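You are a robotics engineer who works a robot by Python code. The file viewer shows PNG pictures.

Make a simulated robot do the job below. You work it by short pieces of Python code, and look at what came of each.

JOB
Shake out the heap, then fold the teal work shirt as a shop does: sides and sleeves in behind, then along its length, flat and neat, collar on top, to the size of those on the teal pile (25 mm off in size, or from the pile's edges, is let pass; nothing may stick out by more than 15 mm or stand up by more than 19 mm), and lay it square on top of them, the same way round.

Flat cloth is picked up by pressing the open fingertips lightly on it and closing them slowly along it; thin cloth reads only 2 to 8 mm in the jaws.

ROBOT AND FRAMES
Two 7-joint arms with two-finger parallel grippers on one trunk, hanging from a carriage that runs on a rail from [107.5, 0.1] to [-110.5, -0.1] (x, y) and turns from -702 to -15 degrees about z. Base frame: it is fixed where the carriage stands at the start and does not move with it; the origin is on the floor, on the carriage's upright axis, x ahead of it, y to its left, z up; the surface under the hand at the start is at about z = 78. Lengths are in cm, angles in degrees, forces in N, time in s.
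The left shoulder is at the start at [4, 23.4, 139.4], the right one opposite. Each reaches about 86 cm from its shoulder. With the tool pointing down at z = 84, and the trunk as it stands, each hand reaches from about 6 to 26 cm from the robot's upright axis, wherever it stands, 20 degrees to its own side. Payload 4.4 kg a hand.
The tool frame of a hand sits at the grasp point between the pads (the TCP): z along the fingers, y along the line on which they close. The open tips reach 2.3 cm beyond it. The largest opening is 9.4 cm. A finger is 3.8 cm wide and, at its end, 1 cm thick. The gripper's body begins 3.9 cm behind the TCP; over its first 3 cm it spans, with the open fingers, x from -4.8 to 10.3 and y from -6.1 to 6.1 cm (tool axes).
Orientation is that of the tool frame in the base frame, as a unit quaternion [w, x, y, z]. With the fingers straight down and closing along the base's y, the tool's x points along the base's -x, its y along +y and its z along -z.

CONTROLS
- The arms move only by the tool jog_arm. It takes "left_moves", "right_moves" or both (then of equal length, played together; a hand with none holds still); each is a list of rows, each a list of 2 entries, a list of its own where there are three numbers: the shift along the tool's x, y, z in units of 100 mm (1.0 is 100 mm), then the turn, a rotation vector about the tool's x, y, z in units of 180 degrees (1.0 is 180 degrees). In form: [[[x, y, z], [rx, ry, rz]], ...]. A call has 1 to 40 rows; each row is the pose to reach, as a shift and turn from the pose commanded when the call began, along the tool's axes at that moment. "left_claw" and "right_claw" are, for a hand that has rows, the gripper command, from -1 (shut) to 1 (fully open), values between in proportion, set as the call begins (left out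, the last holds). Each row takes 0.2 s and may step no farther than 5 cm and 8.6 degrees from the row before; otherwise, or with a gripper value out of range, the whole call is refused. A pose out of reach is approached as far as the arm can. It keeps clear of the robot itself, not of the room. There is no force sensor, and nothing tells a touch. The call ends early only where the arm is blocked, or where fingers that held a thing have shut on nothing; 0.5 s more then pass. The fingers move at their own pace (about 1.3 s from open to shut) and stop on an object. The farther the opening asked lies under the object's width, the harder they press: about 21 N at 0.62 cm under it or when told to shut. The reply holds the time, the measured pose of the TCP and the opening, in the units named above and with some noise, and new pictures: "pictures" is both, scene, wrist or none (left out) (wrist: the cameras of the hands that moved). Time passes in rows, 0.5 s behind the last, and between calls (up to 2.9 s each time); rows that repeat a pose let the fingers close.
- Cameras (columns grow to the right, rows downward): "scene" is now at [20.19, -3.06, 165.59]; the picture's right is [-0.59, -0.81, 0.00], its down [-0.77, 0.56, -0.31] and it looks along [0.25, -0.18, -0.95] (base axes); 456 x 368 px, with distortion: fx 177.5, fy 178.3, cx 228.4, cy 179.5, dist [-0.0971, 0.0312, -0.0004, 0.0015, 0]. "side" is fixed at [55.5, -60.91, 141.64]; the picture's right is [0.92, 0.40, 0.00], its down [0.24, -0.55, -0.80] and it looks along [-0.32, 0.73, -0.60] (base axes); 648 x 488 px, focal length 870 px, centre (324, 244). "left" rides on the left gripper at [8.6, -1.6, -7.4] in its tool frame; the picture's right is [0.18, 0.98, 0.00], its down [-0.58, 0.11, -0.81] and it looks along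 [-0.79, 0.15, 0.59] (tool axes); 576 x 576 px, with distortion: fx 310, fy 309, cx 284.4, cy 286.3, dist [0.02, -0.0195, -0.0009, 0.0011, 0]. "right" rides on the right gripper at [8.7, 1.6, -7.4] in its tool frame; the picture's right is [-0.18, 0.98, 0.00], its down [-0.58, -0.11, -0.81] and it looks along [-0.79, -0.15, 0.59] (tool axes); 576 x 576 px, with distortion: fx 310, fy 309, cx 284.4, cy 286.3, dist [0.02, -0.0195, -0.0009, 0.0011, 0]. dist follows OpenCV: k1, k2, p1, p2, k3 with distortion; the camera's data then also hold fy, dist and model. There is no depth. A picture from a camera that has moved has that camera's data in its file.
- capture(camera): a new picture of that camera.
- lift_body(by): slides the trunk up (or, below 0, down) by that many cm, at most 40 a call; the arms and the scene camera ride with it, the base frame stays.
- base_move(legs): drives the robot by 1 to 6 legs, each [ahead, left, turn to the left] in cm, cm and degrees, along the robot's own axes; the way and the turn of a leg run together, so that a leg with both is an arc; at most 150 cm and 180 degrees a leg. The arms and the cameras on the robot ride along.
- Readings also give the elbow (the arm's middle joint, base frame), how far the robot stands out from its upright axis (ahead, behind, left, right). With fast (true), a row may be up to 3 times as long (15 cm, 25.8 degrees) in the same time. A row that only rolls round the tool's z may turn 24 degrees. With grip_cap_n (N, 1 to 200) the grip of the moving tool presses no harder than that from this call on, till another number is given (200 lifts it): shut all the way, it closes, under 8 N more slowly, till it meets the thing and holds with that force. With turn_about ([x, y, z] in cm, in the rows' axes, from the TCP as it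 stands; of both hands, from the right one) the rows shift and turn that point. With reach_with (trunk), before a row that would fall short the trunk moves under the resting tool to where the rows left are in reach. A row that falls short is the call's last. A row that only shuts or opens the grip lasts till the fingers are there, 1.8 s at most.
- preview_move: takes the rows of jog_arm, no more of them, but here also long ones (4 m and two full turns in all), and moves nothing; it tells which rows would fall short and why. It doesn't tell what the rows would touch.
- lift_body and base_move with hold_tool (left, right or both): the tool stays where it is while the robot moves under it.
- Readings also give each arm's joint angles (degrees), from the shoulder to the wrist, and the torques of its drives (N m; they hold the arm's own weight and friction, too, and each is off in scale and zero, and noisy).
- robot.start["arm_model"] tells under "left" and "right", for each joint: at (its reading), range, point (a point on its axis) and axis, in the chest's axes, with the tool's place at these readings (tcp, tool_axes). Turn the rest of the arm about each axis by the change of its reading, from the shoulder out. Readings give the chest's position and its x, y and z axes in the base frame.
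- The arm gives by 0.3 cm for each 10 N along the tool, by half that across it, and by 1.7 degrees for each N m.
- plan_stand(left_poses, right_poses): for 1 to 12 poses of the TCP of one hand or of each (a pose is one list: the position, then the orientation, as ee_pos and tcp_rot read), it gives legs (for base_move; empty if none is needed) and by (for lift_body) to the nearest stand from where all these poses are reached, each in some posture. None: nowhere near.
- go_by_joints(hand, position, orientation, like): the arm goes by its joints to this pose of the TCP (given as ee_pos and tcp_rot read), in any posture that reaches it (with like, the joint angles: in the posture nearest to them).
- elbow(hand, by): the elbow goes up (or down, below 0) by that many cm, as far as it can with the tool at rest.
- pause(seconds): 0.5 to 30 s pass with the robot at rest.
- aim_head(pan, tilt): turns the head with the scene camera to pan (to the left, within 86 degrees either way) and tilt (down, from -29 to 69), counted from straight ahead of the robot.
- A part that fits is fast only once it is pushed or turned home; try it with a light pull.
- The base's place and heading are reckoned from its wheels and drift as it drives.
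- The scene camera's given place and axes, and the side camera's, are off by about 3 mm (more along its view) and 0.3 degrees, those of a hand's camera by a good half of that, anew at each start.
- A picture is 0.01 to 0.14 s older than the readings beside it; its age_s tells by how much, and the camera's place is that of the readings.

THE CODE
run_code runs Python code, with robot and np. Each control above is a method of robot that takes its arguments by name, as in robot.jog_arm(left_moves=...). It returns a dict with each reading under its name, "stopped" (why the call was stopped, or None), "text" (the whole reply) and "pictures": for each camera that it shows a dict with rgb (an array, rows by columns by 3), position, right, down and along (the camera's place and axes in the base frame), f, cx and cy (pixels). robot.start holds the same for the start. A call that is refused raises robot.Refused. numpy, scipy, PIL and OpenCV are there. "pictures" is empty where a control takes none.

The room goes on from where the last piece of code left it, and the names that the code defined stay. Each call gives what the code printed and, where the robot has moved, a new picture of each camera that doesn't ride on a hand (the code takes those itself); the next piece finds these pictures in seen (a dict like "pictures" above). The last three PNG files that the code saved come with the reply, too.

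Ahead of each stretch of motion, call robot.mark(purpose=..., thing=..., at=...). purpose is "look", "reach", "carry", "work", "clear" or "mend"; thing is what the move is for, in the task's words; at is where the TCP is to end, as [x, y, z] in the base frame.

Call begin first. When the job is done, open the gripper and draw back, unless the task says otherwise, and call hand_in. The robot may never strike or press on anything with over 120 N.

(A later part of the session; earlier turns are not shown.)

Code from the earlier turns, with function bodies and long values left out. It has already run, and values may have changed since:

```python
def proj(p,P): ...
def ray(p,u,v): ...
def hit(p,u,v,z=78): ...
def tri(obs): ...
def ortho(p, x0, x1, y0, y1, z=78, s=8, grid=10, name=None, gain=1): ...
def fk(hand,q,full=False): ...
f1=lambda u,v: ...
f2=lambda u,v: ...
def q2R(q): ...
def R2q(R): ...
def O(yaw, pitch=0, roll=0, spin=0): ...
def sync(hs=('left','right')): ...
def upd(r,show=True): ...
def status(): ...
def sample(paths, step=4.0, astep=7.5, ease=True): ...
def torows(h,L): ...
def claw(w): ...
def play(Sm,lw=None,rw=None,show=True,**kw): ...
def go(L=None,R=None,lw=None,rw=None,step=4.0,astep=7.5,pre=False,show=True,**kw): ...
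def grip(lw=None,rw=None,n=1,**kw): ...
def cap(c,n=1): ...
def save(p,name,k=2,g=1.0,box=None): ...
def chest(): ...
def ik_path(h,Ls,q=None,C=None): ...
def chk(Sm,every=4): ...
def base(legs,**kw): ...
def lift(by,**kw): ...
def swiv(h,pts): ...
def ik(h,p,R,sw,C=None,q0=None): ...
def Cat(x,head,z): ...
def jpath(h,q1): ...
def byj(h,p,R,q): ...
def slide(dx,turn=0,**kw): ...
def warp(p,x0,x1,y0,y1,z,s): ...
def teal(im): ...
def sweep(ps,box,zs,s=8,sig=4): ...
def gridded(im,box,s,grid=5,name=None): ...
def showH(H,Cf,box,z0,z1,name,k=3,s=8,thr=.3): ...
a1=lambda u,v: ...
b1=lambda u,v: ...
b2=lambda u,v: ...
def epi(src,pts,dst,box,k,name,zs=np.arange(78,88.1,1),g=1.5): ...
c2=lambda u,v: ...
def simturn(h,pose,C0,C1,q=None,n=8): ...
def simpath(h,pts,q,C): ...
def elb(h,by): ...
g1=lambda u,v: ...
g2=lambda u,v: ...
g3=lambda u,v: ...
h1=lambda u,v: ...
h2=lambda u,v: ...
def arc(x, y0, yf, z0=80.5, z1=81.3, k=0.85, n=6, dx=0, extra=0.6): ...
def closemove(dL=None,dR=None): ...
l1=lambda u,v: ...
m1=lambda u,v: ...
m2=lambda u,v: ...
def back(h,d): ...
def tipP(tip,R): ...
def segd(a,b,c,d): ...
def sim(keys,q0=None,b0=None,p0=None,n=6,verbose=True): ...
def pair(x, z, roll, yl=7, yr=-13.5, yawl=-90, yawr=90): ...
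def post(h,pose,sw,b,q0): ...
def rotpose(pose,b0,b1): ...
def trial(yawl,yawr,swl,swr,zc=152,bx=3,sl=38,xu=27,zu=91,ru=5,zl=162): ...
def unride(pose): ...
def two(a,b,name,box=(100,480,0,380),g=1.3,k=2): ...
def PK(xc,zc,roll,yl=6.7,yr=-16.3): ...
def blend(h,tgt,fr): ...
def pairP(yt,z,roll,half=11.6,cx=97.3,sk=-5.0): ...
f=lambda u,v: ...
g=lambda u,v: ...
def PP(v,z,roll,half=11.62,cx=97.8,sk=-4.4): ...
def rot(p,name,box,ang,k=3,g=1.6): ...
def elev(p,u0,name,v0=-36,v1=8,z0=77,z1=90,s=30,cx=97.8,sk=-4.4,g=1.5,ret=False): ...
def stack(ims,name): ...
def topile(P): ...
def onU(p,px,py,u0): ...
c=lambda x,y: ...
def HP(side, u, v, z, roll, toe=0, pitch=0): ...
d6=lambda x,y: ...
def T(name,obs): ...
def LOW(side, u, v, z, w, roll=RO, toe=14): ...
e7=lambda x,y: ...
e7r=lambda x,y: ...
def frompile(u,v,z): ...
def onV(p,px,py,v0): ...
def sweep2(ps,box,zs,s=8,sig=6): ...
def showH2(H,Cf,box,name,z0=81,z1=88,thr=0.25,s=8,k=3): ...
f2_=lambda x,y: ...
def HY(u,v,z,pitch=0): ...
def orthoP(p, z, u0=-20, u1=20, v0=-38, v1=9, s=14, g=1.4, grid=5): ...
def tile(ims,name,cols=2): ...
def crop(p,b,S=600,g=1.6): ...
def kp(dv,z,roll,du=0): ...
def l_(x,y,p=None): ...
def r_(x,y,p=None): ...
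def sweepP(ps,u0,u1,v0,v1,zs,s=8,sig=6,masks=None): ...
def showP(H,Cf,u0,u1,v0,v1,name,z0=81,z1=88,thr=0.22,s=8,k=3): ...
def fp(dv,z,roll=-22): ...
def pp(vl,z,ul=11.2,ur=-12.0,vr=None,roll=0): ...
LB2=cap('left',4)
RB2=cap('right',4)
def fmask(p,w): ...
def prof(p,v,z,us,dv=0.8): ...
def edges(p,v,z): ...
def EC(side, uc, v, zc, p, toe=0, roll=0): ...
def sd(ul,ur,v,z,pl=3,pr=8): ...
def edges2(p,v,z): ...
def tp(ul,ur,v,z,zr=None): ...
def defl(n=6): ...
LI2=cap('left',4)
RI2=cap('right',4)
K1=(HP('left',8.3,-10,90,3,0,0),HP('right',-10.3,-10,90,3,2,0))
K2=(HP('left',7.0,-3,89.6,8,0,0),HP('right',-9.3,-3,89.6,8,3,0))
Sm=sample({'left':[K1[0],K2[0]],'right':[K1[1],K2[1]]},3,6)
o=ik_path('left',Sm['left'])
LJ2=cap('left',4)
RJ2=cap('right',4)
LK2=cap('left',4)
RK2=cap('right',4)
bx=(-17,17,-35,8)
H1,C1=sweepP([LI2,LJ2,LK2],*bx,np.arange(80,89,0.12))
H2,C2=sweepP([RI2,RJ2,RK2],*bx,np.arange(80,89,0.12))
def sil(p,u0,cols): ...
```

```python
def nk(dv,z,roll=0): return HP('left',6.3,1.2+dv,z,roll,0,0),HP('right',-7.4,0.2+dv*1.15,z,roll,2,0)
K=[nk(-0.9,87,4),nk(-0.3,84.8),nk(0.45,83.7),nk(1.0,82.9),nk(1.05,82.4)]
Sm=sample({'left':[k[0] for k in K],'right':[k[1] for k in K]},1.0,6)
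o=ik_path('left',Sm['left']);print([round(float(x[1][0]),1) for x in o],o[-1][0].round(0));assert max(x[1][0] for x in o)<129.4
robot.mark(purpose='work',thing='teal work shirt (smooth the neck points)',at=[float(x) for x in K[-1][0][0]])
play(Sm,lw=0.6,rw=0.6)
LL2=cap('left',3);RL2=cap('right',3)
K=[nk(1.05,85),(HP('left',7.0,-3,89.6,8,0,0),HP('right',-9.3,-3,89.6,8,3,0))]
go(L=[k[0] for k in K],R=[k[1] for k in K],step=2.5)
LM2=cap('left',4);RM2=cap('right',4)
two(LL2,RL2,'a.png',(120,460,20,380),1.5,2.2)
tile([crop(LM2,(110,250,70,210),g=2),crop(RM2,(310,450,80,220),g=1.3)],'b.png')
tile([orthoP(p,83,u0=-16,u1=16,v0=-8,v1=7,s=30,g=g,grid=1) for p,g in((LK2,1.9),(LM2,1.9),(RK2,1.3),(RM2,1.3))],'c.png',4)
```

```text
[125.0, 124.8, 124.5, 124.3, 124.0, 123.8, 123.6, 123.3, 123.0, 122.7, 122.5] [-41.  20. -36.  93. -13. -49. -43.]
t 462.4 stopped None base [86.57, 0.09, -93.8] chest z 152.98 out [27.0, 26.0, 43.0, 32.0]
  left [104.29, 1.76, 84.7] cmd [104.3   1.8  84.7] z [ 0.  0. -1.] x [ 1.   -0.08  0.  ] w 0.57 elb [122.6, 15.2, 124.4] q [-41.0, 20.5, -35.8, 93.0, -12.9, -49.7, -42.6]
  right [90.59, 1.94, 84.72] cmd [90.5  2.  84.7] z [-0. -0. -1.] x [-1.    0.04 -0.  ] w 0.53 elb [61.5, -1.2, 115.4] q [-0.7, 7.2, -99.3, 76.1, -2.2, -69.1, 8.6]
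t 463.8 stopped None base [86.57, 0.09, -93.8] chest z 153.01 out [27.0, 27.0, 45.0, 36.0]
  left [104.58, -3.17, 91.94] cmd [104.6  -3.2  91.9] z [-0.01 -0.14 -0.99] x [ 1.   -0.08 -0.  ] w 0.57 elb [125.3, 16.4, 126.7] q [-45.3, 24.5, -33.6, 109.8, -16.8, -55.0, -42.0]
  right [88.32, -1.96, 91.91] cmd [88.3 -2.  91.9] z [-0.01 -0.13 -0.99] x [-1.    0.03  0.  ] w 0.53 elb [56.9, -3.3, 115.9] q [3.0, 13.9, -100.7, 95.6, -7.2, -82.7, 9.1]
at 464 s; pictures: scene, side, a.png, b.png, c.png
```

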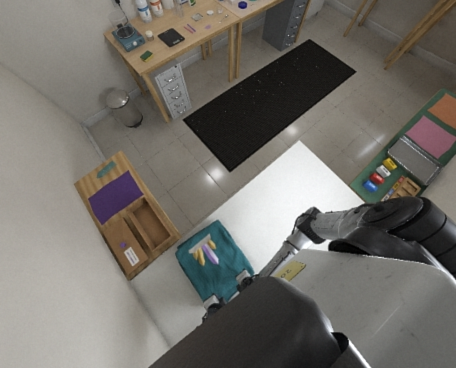

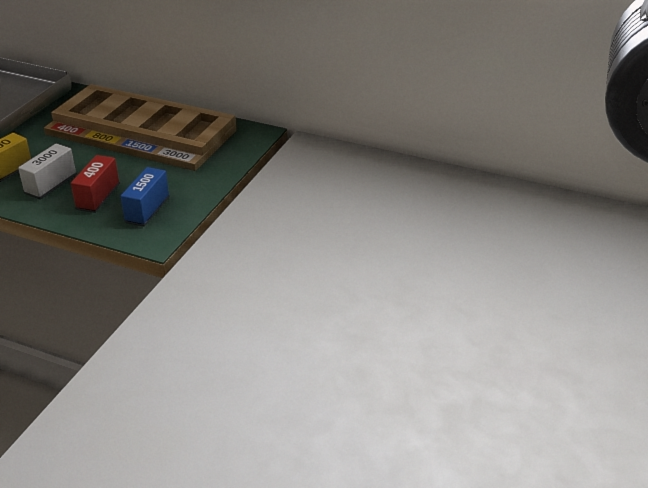

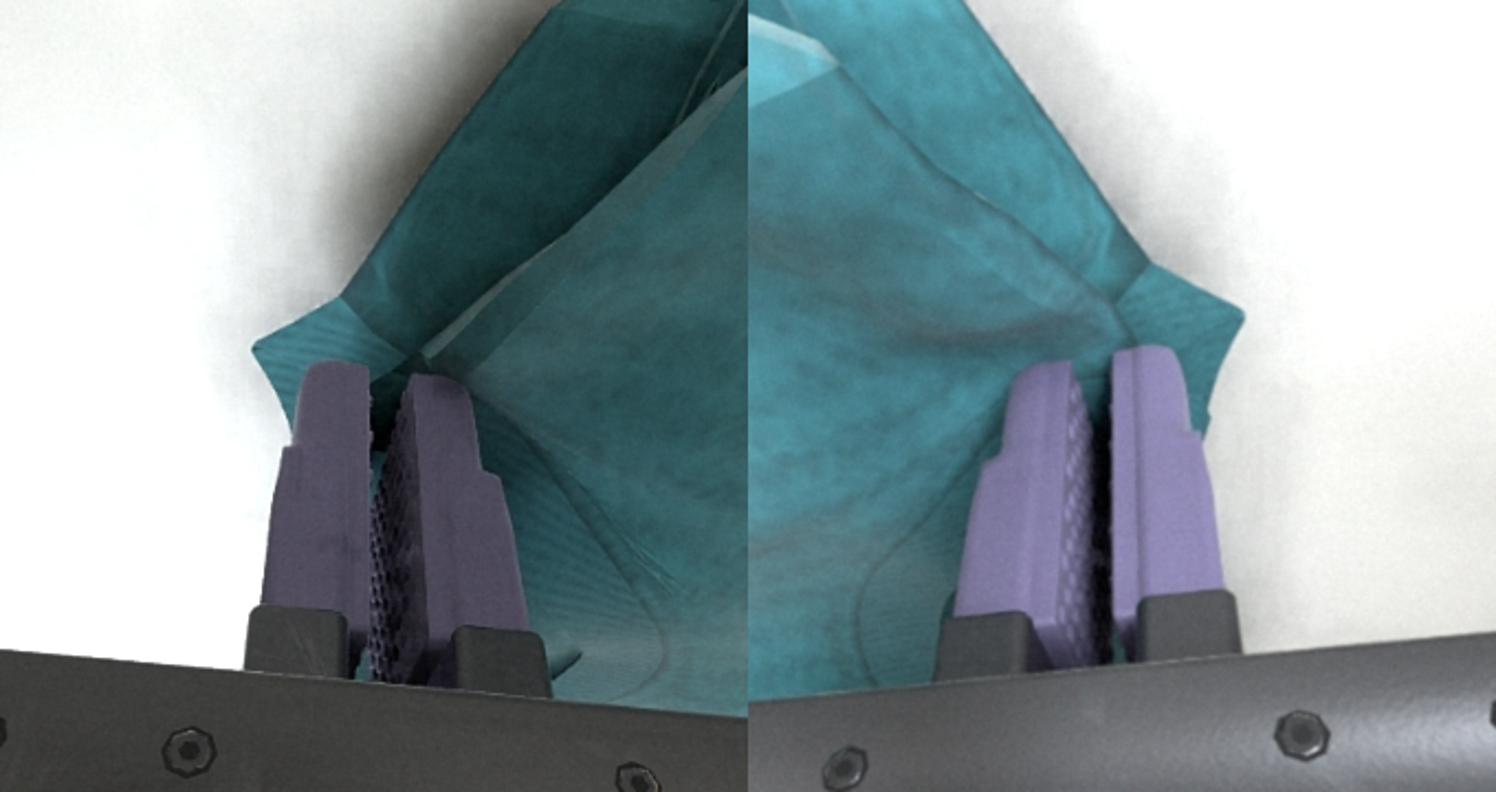

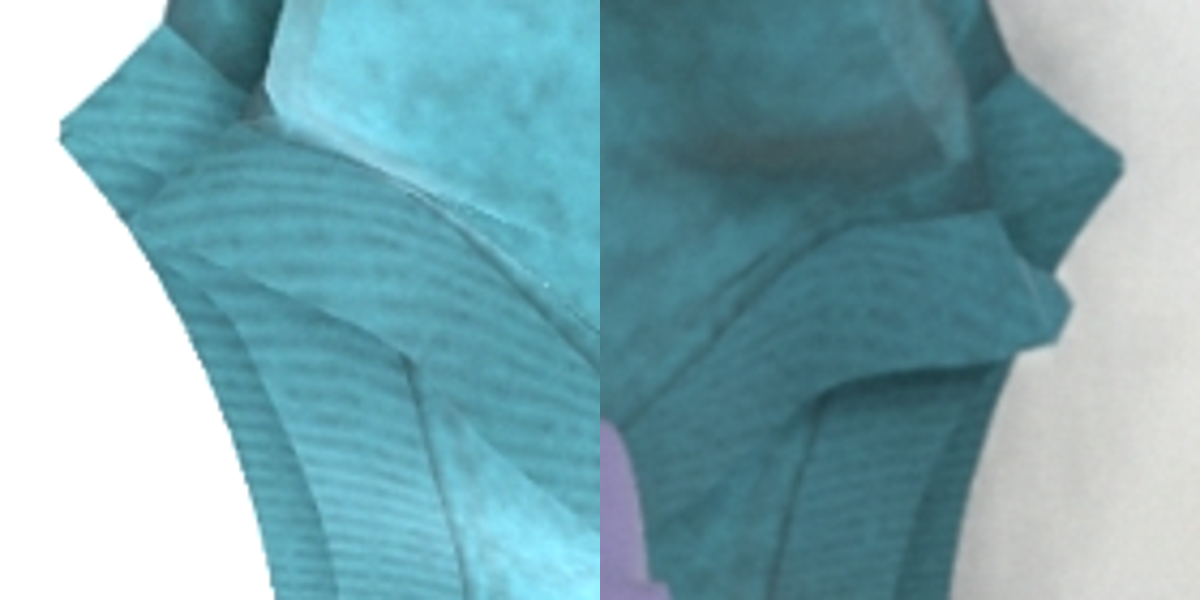

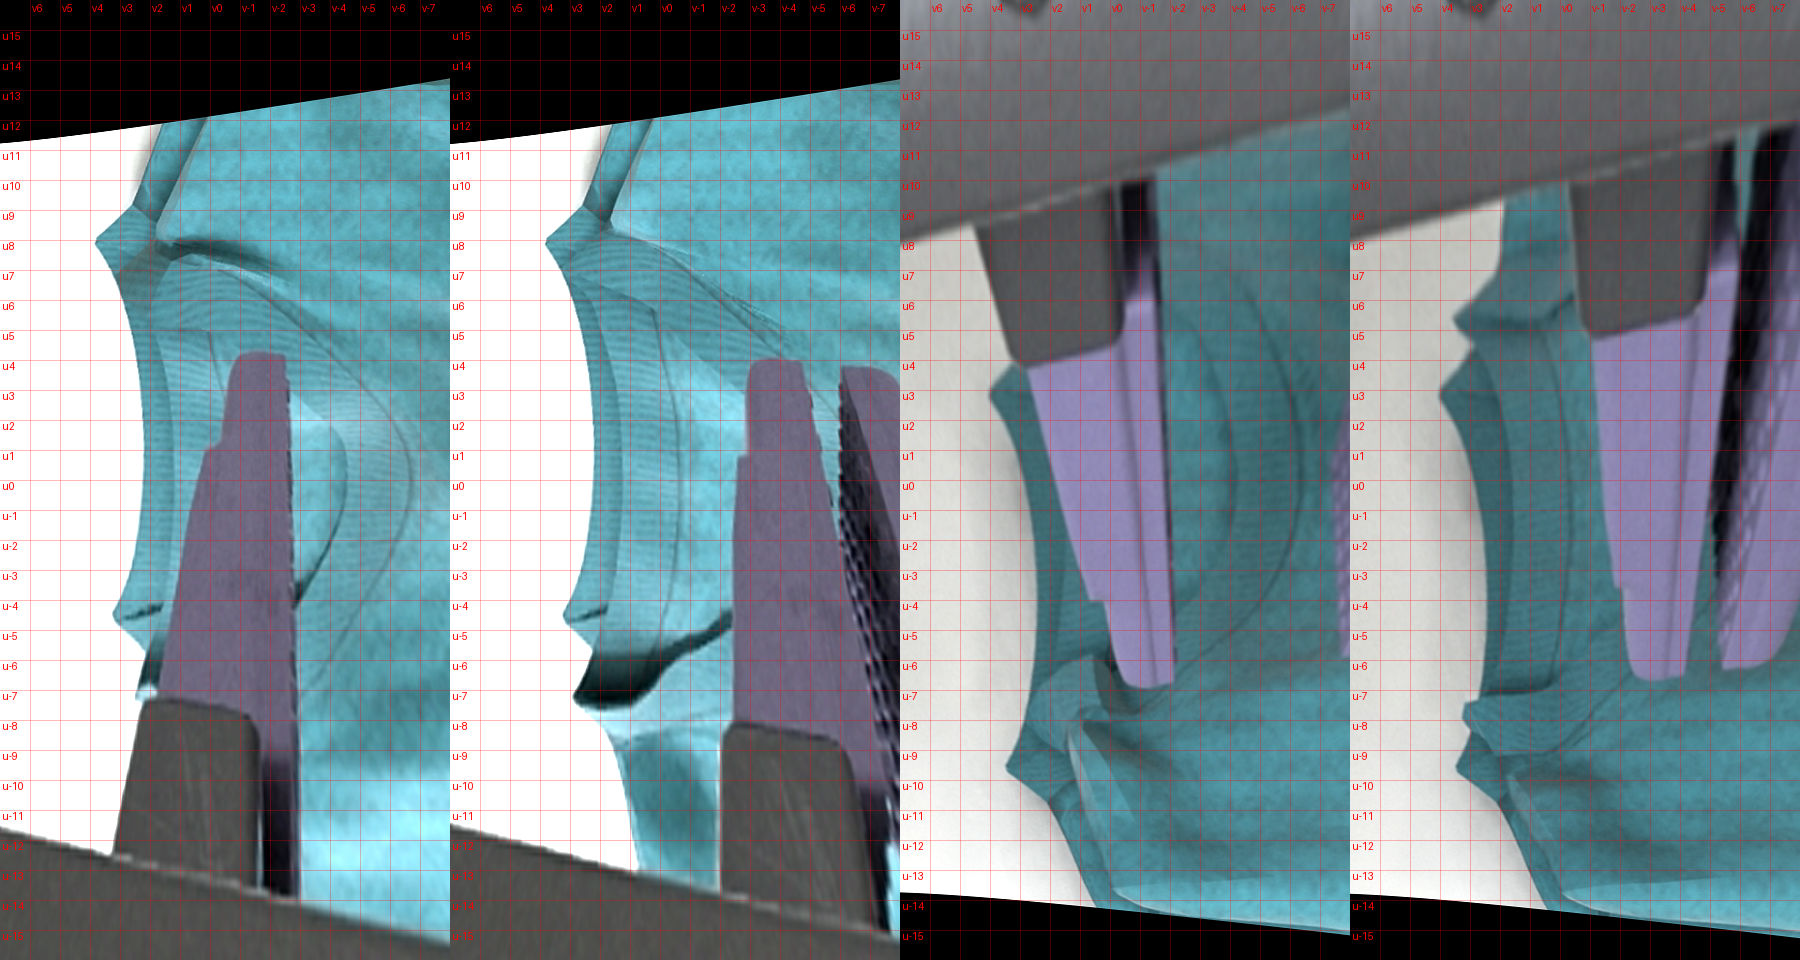

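```python
def rp(v,z,ul=11.4,ur=-12.5): return HP('left',ul,v,z,0,-3,-1),HP('right',ur,v-1.0,z,0,0,0)
K=[(HP('left',8.5,-9,89.6,3,-2,0),HP('right',-10.7,-9.5,89.6,3,1,0)),rp(-14,89)]
Sm=sample({'left':[k[0] for k in K],'right':[k[1] for k in K]},3.5,6)
o=ik_path('left',Sm['left']);print([round(float(x[1][0]),1) for x in o]);assert max(x[1][0] for x in o)<129.4
robot.mark(purpose='work',thing='teal work shirt (press the side folds flat)',at=[float(x) for x in rp(-14,82.9)[0][0]])
play(Sm,lw=5.0,rw=5.0,show=False)
LN2=cap('left',4);RN2=cap('right',4)
K=[rp(-14,84.5),rp(-14,82.85)]
go(L=[k[0] for k in K],R=[k[1] for k in K],step=1.3)
LO2=cap('left',2);RO2=cap('right',2)
K=[rp(-14,86.5),rp(-18,89)]
go(L=[k[0] for k in K],R=[k[1] for k in K],step=2.5)
LP2=cap('left',4);RP2=cap('right',4)
two(LN2,RN2,'a.png',(0,576,0,340),1.6,1.35);two(LP2,RP2,'b.png',(0,576,0,340),1.6,1.35)
tile([orthoP(p,82.5,u0=8,u1=17,v0=-33,v1=-3,s=26,g=1.9,grid=1) for p in (LN2,LP2)]+[orthoP(p,82.5,u0=-18,u1=-9,v0=-33,v1=-3,s=26,g=1.2,grid=1) for p in (RN2,RP2)],'c.png')
```

```text
[125.3, 125.6, 125.9, 126.3, 126.5]
t 467.0 stopped None base [86.57, 0.09, -93.8] chest z 152.99 out [27.0, 17.0, 45.0, 37.0]
  left [108.08, -14.81, 85.3] cmd [108.1 -14.8  85.1] z [ 0.02 -0.   -1.  ] x [ 1.   -0.02  0.02] w 4.98 elb [124.4, 6.2, 120.4] q [-25.6, 24.0, -31.0, 94.2, 5.2, -60.6, -51.9]
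  right [84.28, -14.02, 85.34] cmd [ 84.2 -14.   85.1] z [ 0.  0. -1.] x [-1.    0.07 -0.  ] w 5.02 elb [55.7, -9.5, 116.8] q [12.1, 15.2, -91.2, 82.4, 12.8, -67.3, -3.5]
t 468.6 stopped None base [86.57, 0.09, -93.8] chest z 152.96 out [27.0, 15.0, 47.0, 38.0]
  left [107.78, -18.76, 91.37] cmd [107.7 -18.8  91.3] z [ 0.02 -0.   -1.  ] x [ 1.   -0.02  0.02] w 4.98 elb [125.7, 5.1, 120.6] q [-24.3, 26.3, -29.0, 105.9, 8.5, -72.3, -52.7]
  right [83.89, -18.07, 91.29] cmd [ 83.9 -18.   91.3] z [ 0.  0. -1.] x [-1.    0.08 -0.  ] w 5.02 elb [53.5, -12.0, 117.9] q [16.2, 18.4, -88.2, 94.0, 17.3, -76.5, -5.5]
at 469 s; pictures: scene, side, a.png, b.png, c.png
```

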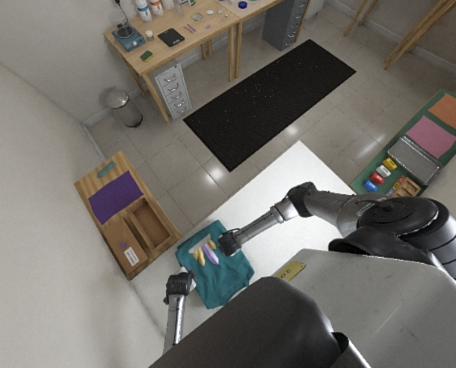

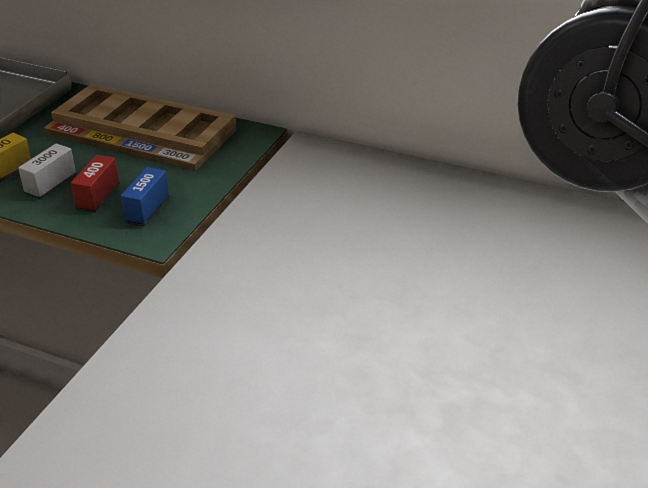

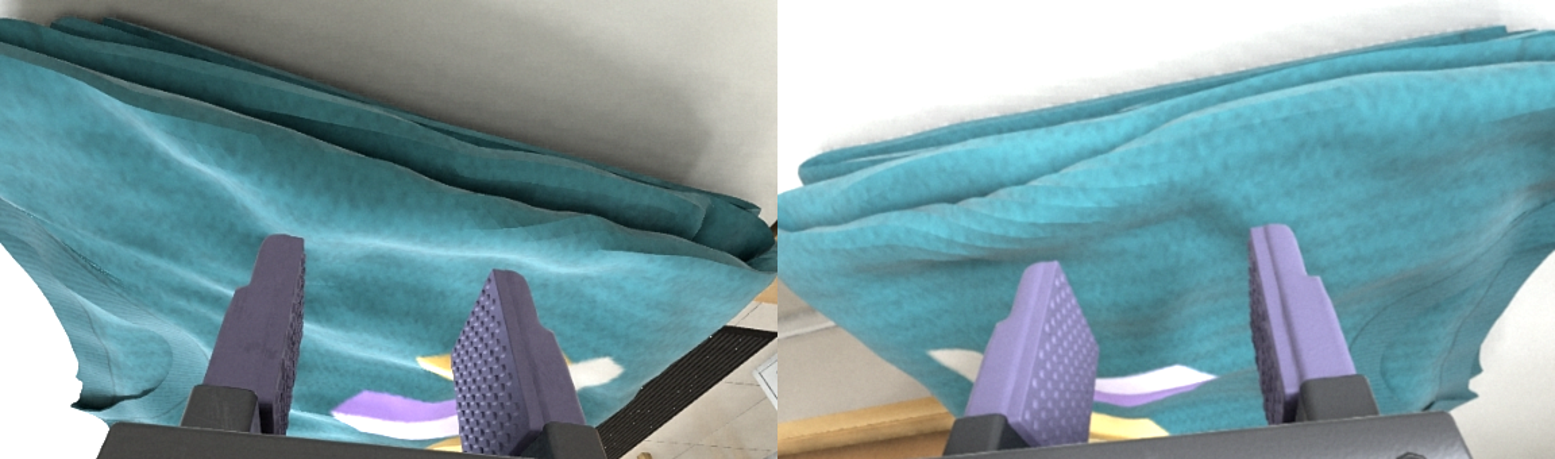

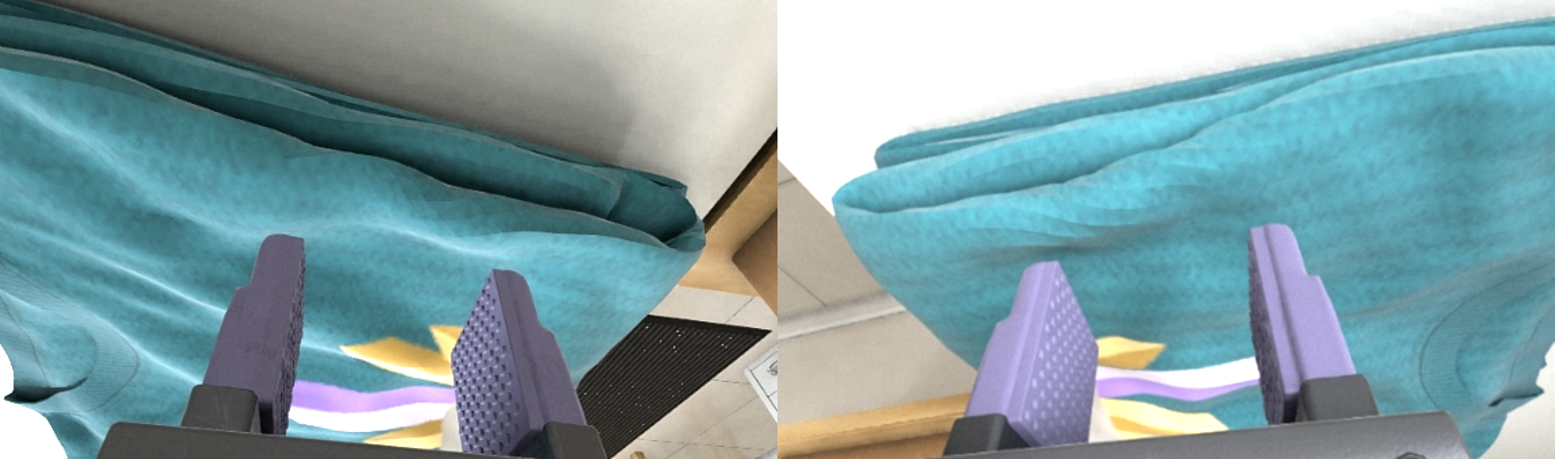

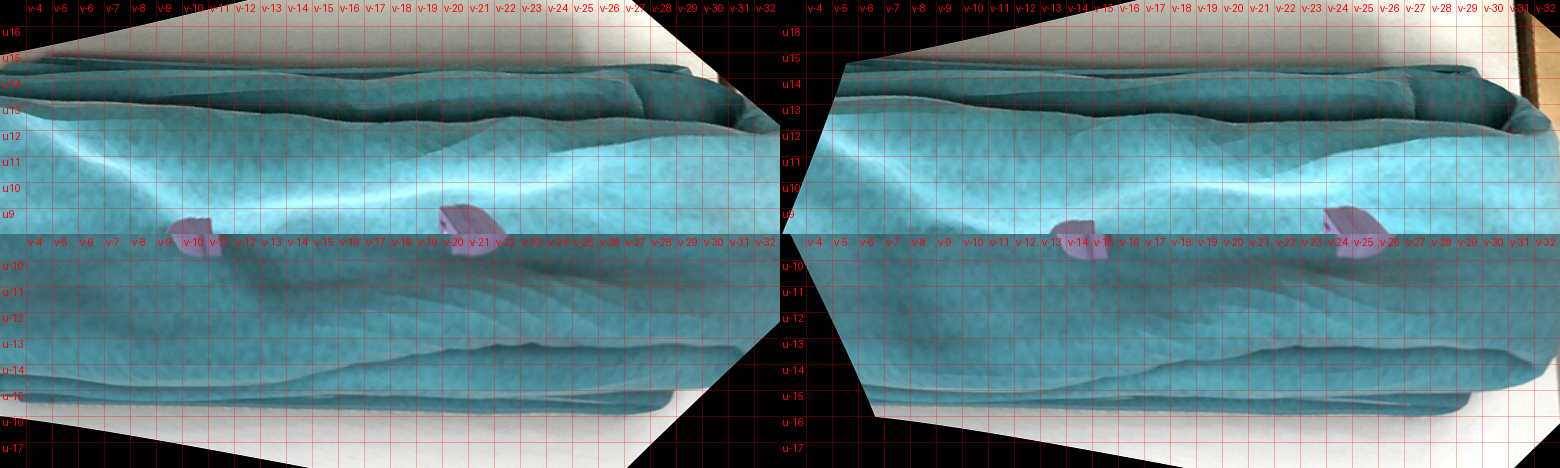

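```python
K=[rp(-23.5,88),rp(-24.6,85.5),rp(-24.7,82.75)]
robot.mark(purpose='work',thing='teal work shirt (press the side folds flat)',at=[float(x) for x in K[-1][0][0]])
go(L=[k[0] for k in K],R=[k[1] for k in K],step=1.6)
K=[rp(-24.7,86.5),rp(-24.7,90.5)]
go(L=[k[0] for k in K],R=[k[1] for k in K],step=2.5)
LQ2=cap('left',4);RQ2=cap('right',4)
two(LQ2,RQ2,'a.png',(0,576,0,340),1.6,1.35)
tile([orthoP(p,82.5,u0=8,u1=17,v0=-34,v1=-6,s=26,g=1.9,grid=1) for p in (LB2,LQ2)]+[orthoP(p,82.5,u0=-18,u1=-9,v0=-34,v1=-6,s=26,g=1.2,grid=1) for p in (RB2,RQ2)],'c.png')
print(topile(LQ2['position']),topile(RQ2['position']))
```

```text
t 470.7 stopped None base [86.57, 0.09, -93.8] chest z 153.03 out [30.0, 9.0, 44.0, 36.0]
  left [107.26, -25.49, 85.25] cmd [107.2 -25.5  85. ] z [ 0.02 -0.   -1.  ] x [ 1.   -0.02  0.02] w 4.98 elb [122.2, -1.5, 117.8] q [-12.1, 21.3, -30.7, 86.5, 11.7, -65.7, -57.3]
  right [83.42, -24.75, 85.24] cmd [ 83.4 -24.7  85. ] z [ 0.  0. -1.] x [-1.    0.08 -0.  ] w 5.02 elb [57.0, -14.9, 118.1] q [20.0, 12.6, -86.4, 73.7, 23.3, -64.2, -13.9]
t 472.6 stopped None base [86.57, 0.09, -93.8] chest z 152.94 out [30.0, 10.0, 46.0, 38.0]
  left [107.27, -25.45, 92.82] cmd [107.2 -25.5  92.8] z [ 0.02 -0.   -1.  ] x [ 1.   -0.02  0.02] w 4.98 elb [124.7, 0.2, 118.9] q [-15.7, 25.1, -28.4, 103.7, 12.8, -78.1, -55.2]
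  right [83.35, -24.72, 92.83] cmd [ 83.4 -24.7  92.8] z [ 0.  0. -1.] x [-1.    0.08 -0.  ] w 5.02 elb [53.6, -15.6, 119.1] q [21.9, 17.9, -85.0, 91.8, 24.1, -77.0, -10.5]
[ 19.8 -22.6 100.4] [-21.1 -24.1 100.3]
at 473 s; pictures: scene, side, a.png, c.png
```

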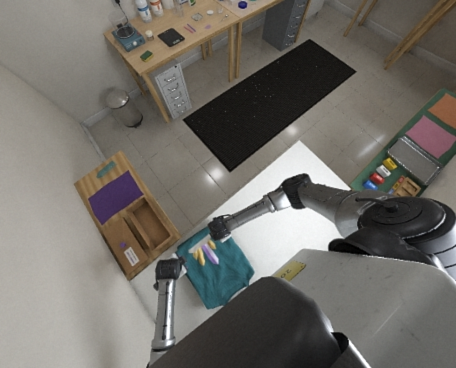

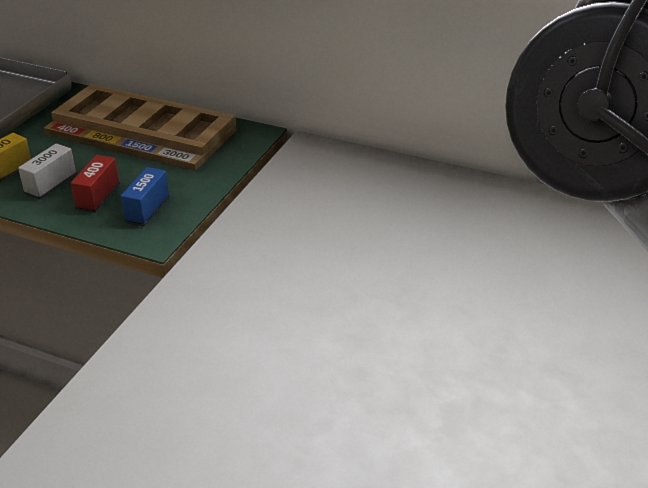

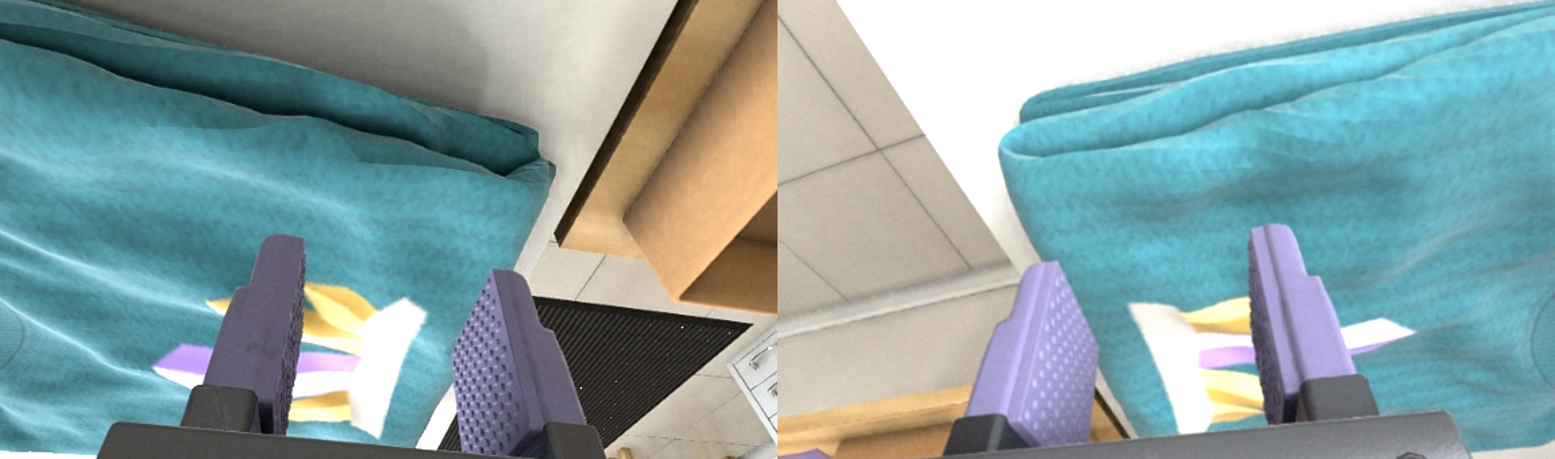

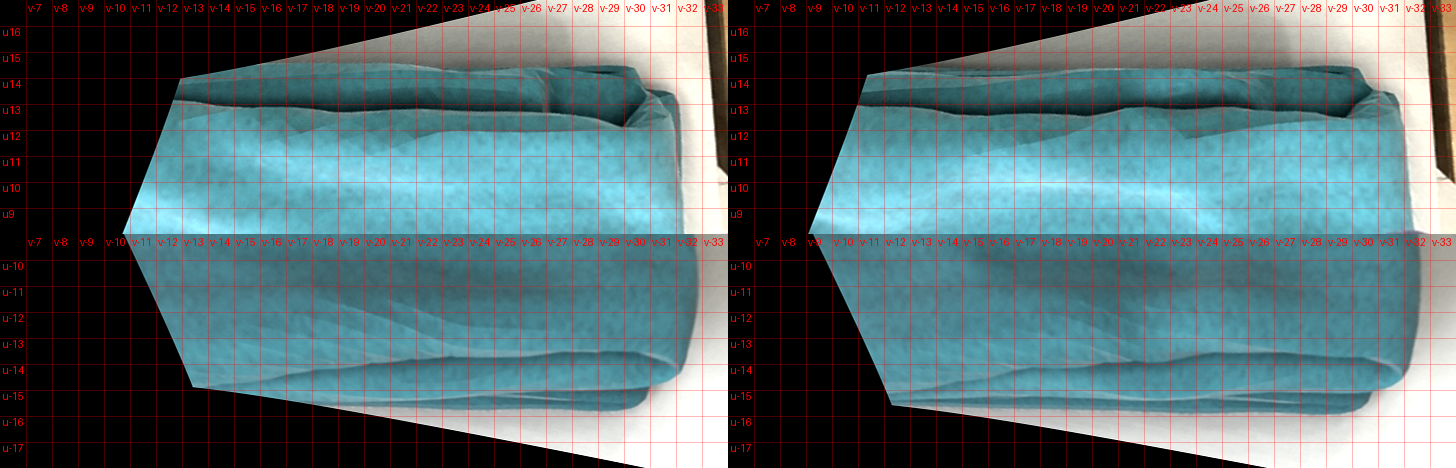

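```python
KA=(HP('left',9.5,-20,96,0,-5,-3),HP('right',-12,-19,96,0,0,0))
KB=(HP('left',7,-24,103,-3,-10,-8),HP('right',-14,-14,103,0,0,-3))
Sm=sample({'left':[KA[0],KB[0]],'right':[KA[1],KB[1]]},3.5,6)
o=ik_path('left',Sm['left']);print([round(float(x[1][0]),1) for x in o],o[-1][0].round(0));assert max(x[1][0] for x in o)<129.4
robot.mark(purpose='clear',thing='teal work shirt',at=[float(x) for x in KA[0][0]])
go(L=[KA[0]],R=[KA[1]],lw=9.4,rw=9.4,step=2.5)
LR2=cap('left',5);RR2=cap('right',5)
two(LR2,RR2,'a.png',(0,576,0,340),1.6,1.35)
bx=(-17,17,-35,8)
H1,C1=sweepP([LQ2,LR2],*bx,np.arange(80,89,0.1),sig=5);H2,C2=sweepP([RQ2,RR2],*bx,np.arange(80,89,0.1),sig=5)
showP(H1,C1,*bx,'t1.png',thr=0.45);showP(H2,C2,*bx,'t2.png',thr=0.45)
```

```text
[125.0, 125.3, 125.3, 124.7, 123.3, 121.7, 120.9] [ -14.   19.  -30.  124.    6. -110.  -46.]
t 474.1 stopped None base [86.57, 0.09, -93.8] chest z 152.95 out [27.0, 14.0, 46.0, 39.0]
  left [105.6, -20.62, 98.38] cmd [105.6 -20.7  98.3] z [ 0.06  0.   -1.  ] x [1.   0.01 0.06] w 9.39 elb [125.4, 4.1, 120.1] q [-22.4, 25.8, -29.7, 118.1, 6.8, -87.7, -48.4]
  right [84.4, -17.97, 98.29] cmd [ 84.4 -18.   98.3] z [ 0. -0. -1.] x [-1.    0.08 -0.  ] w 9.39 elb [52.3, -13.2, 118.6] q [18.6, 20.2, -88.1, 107.3, 19.1, -87.7, -1.8]
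at 474 s; pictures: scene, side, a.png, t1.png, t2.png
```

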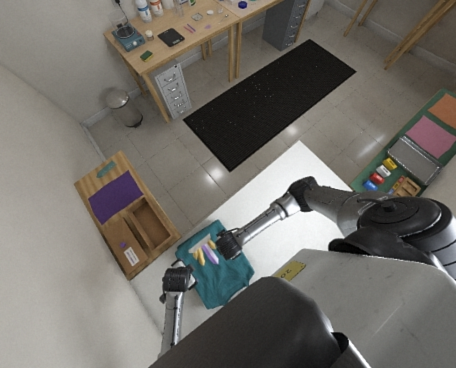

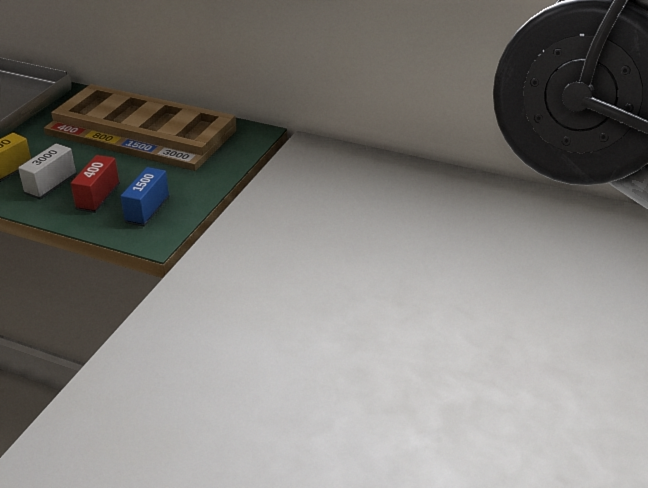

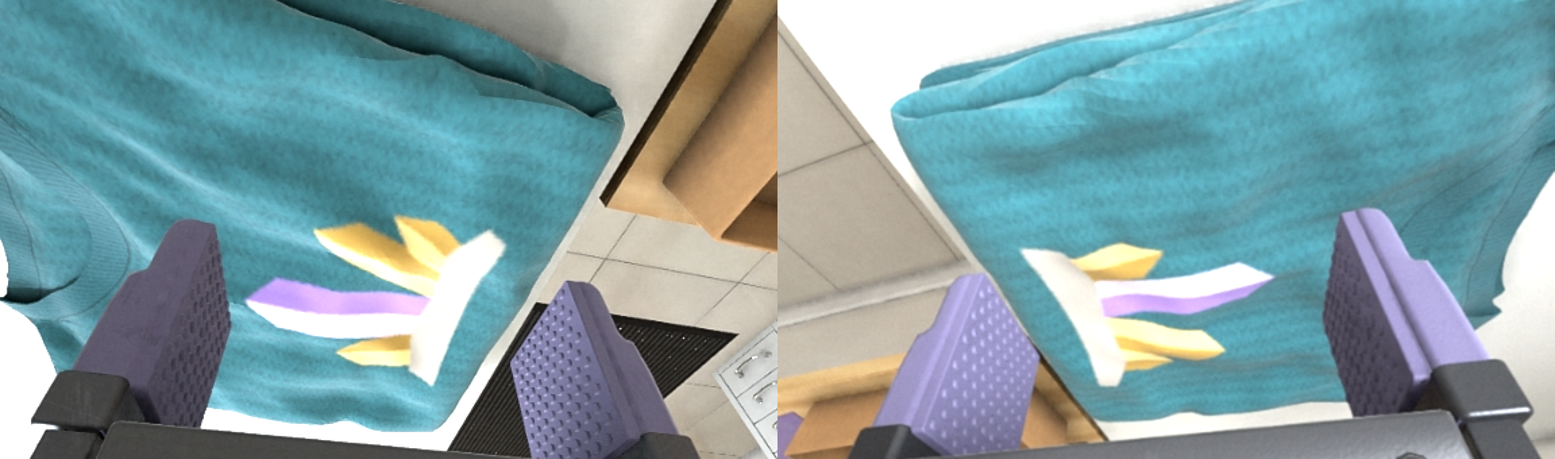

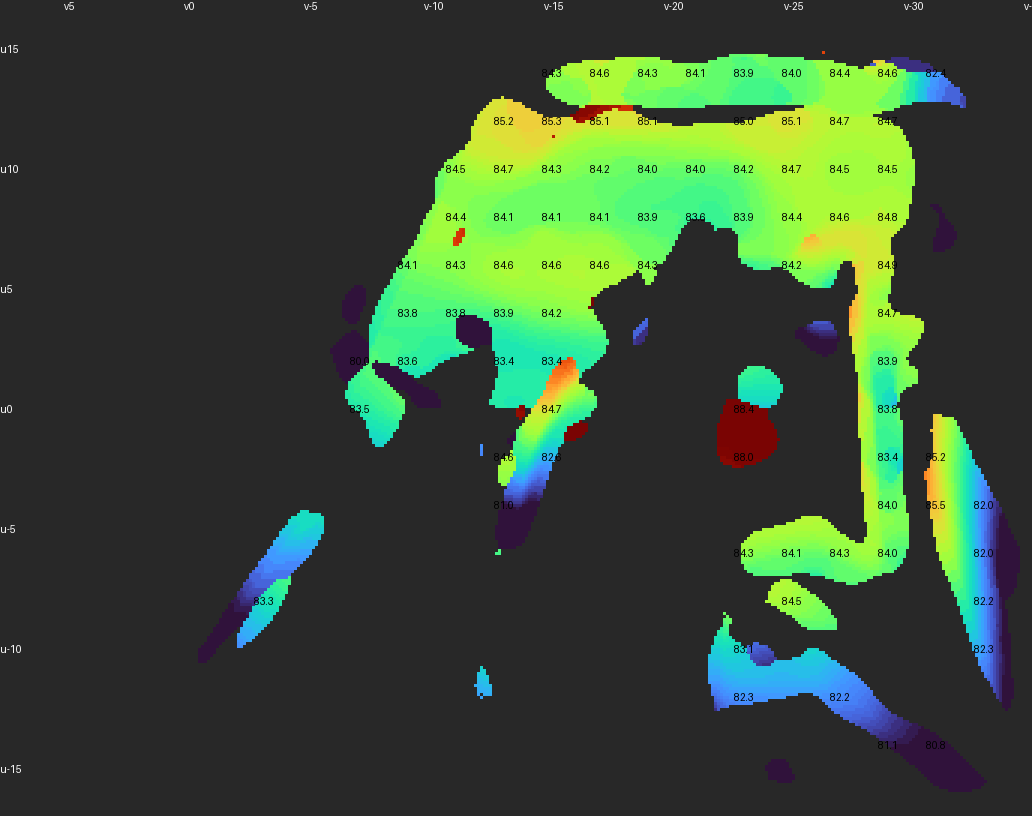

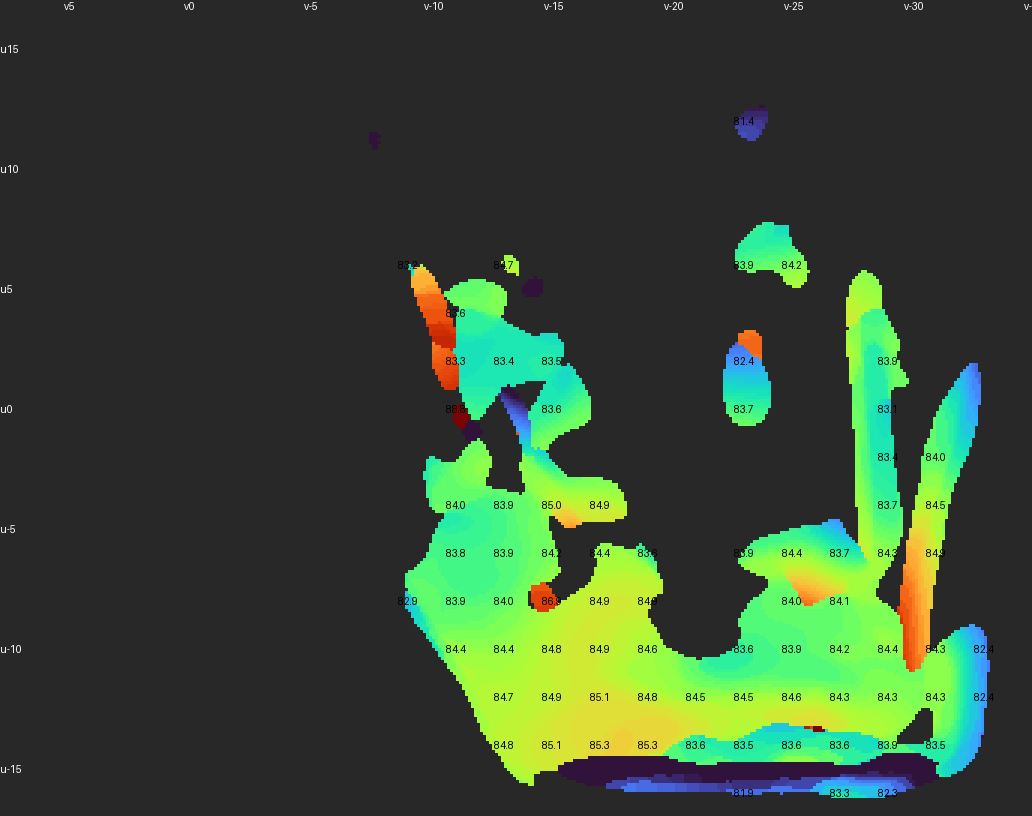

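```python
def silp(p,u0,cols,y0=285,y1=330):
    a=p['rgb'].astype(float);out=[]
    for c in cols:
        r=a[y0:y1,c-1:c+2,0].mean(1);g=a[y0:y1,c-1:c+2,1].mean(1)
        teal=g>r*1.25
        ys=np.where(teal[:-3]&~teal[1:-2]&(r[3:]>110))[0]
        if len(ys):
            y=ys[-1];lo=r[max(0,y-2)];hi=r[y+3];seg=r[y-2:y+4];yy=np.interp((lo+hi)/2,np.maximum.accumulate(seg),np.arange(y-2,y+4)) if y>=2 else y
            q=onU(p,c,y0+yy,u0);out.append((float(round(q[1],1)),float(round(q[2],2))))
    return out
print('right rim @-13.5',silp(LR2,-13.5,range(160,325,9)))
print('left rim @12.5',silp(RR2,12.5,range(235,420,9)))
print(topile(LR2['position']),topile(RR2['position']))
tile([elev(LR2,-13.5,None,v0=-35,v1=-5,z0=82,z1=88,s=40,g=1.4),elev(RR2,12.5,None,v0=-35,v1=-5,z0=82,z1=88,s=40,g=1.3)],'a.png',1)
```

```text
right rim @-13.5 [(-12.0, 85.3), (-13.0, 85.3), (-14.0, 85.4), (-15.0, 85.5), (-16.0, 85.6), (-17.0, 85.6), (-18.1, 85.7), (-19.1, 85.5), (-20.2, 85.5), (-21.2, 85.3), (-22.3, 84.8), (-23.4, 84.6), (-24.5, 84.9), (-25.7, 85.1), (-26.8, 85.1), (-28.0, 84.9), (-29.2, 84.7), (-30.4, 84.5), (-31.7, 84.1)]
left rim @12.5 [(-29.0, 84.7), (-27.8, 84.8), (-26.6, 84.9), (-25.4, 85.0), (-24.2, 85.0), (-23.0, 84.8), (-21.9, 84.5), (-20.7, 84.6), (-19.6, 85.1), (-18.5, 85.2), (-17.4, 85.2), (-16.3, 85.2), (-15.2, 85.2), (-14.1, 85.1), (-13.0, 85.0), (-12.0, 84.9), (-10.9, 84.8), (-9.9, 84.8), (-8.8, 84.9), (-7.9, 85.1)]
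[ 17.4 -17.7 106.3] [-20.5 -17.2 105.7]
at 474 s; pictures: a.png
```

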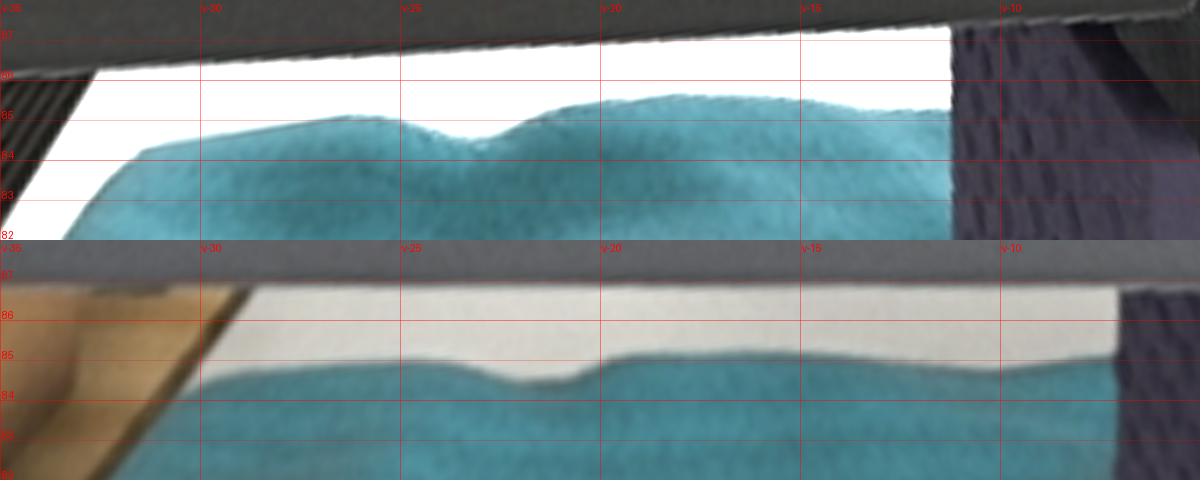

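```python
def lp(z): return HP('left',11.6,-16.3,z,0,-3,-1),HP('right',-12.8,-17.6,z,0,0,0)
K=[lp(88),lp(84.5),lp(82.7)]
robot.mark(purpose='work',thing='teal work shirt (press the side folds flat)',at=[float(x) for x in K[-1][0][0]])
Sm=sample({'left':[k[0] for k in K],'right':[k[1] for k in K]},1.7,6)
o=ik_path('left',Sm['left']);assert max(x[1][0] for x in o)<129.4
play(Sm,lw=2.4,rw=2.4)
robot.mark(purpose='clear',thing='teal work shirt',at=[float(x) for x in KA[0][0]])
k=lp(88.5)
go(L=[k[0]],R=[k[1]],step=2.5,show=False)
LS2=cap('left',4);RS2=cap('right',4)
go(L=[KA[0]],R=[KA[1]],lw=9.4,rw=9.4,step=2.5)
LT2=cap('left',5);RT2=cap('right',5)
print('right rim @-13.5',silp(LT2,-13.5,range(160,325,9)))
print('left rim @12.5',silp(RT2,12.5,range(235,420,9)))
two(LT2,RT2,'a.png',(0,576,0,340),1.5,1.35)
H1,C1=sweepP([LS2,LT2],*bx,np.arange(80,89,0.1),sig=5);H2,C2=sweepP([RS2,RT2],*bx,np.arange(80,89,0.1),sig=5)
Hc=np.where(np.arange(H1.shape[0])[:,None]<17*8,H1,H2);Cc=np.where(np.arange(H1.shape[0])[:,None]<17*8,C1,C2)
showP(Hc,Cc,*bx,'b.png',thr=0.4)
tile([orthoP(LT2,82.5,u0=8,u1=17,v0=-34,v1=0,s=34,g=1.9,grid=1),orthoP(RT2,82.5,u0=-18,u1=-9,v0=-34,v1=0,s=34,g=1.2,grid=1),orthoP(LS2,82.5,u0=8,u1=17,v0=-34,v1=0,s=34,g=1.9,grid=1),orthoP(RS2,82.5,u0=-18,u1=-9,v0=-34,v1=0,s=34,g=1.2,grid=1)],'c.png',1)
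```

```text
t 477.0 stopped None base [86.57, 0.09, -93.8] chest z 152.96 out [27.0, 15.0, 45.0, 37.0]
  left [108.03, -17.13, 85.19] cmd [108.1 -17.1  85. ] z [ 0.02 -0.   -1.  ] x [ 1.   -0.03  0.02] w 2.17 elb [124.3, 4.3, 119.7] q [-22.3, 24.2, -31.8, 92.9, 6.9, -62.0, -52.4]
  right [83.78, -16.58, 85.24] cmd [ 83.7 -16.6  85. ] z [ 0.    0.01 -1.  ] x [-1.    0.08  0.  ] w 2.2 elb [55.7, -10.8, 117.1] q [14.0, 15.1, -89.9, 81.0, 15.6, -66.7, -5.9]
t 480.4 stopped None base [86.57, 0.09, -93.8] chest z 152.97 out [27.0, 14.0, 46.0, 39.0]
  left [105.57, -20.66, 98.31] cmd [105.6 -20.7  98.3] z [ 0.05 -0.   -1.  ] x [1.   0.01 0.05] w 9.35 elb [125.3, 4.1, 120.1] q [-22.4, 25.8, -29.7, 117.9, 6.9, -87.5, -48.6]
  right [84.4, -18.03, 98.29] cmd [ 84.4 -18.   98.3] z [ 0.  0. -1.] x [-1.    0.08  0.  ] w 9.39 elb [52.3, -13.2, 118.6] q [18.4, 20.1, -87.8, 107.2, 19.2, -87.9, -2.5]
right rim @-13.5 [(-12.0, 85.2), (-13.0, 85.3), (-14.0, 85.4), (-15.0, 85.3), (-16.0, 85.3), (-17.0, 85.4), (-18.0, 85.4), (-19.1, 85.3), (-20.1, 85.2), (-21.2, 85.2), (-22.3, 85.2), (-23.4, 85.2), (-24.5, 85.2), (-25.6, 85.3), (-26.8, 85.3), (-27.9, 85.1), (-29.1, 84.9), (-30.3, 84.7), (-31.6, 84.1)]
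left rim @12.5 [(-30.1, 84.4), (-28.8, 84.8), (-27.6, 84.9), (-26.4, 85.1), (-25.2, 85.1), (-24.1, 85.1), (-22.9, 85.1), (-21.7, 85.0), (-20.6, 85.0), (-19.5, 85.0), (-18.3, 84.8), (-17.2, 84.8), (-16.1, 84.7), (-15.0, 84.8), (-13.9, 84.7), (-12.8, 84.7), (-11.8, 84.7), (-10.7, 84.7), (-9.7, 84.8), (-8.7, 84.8), (-7.7, 85.0)]
at 480 s; pictures: scene, side, a.png, b.png, c.png
```

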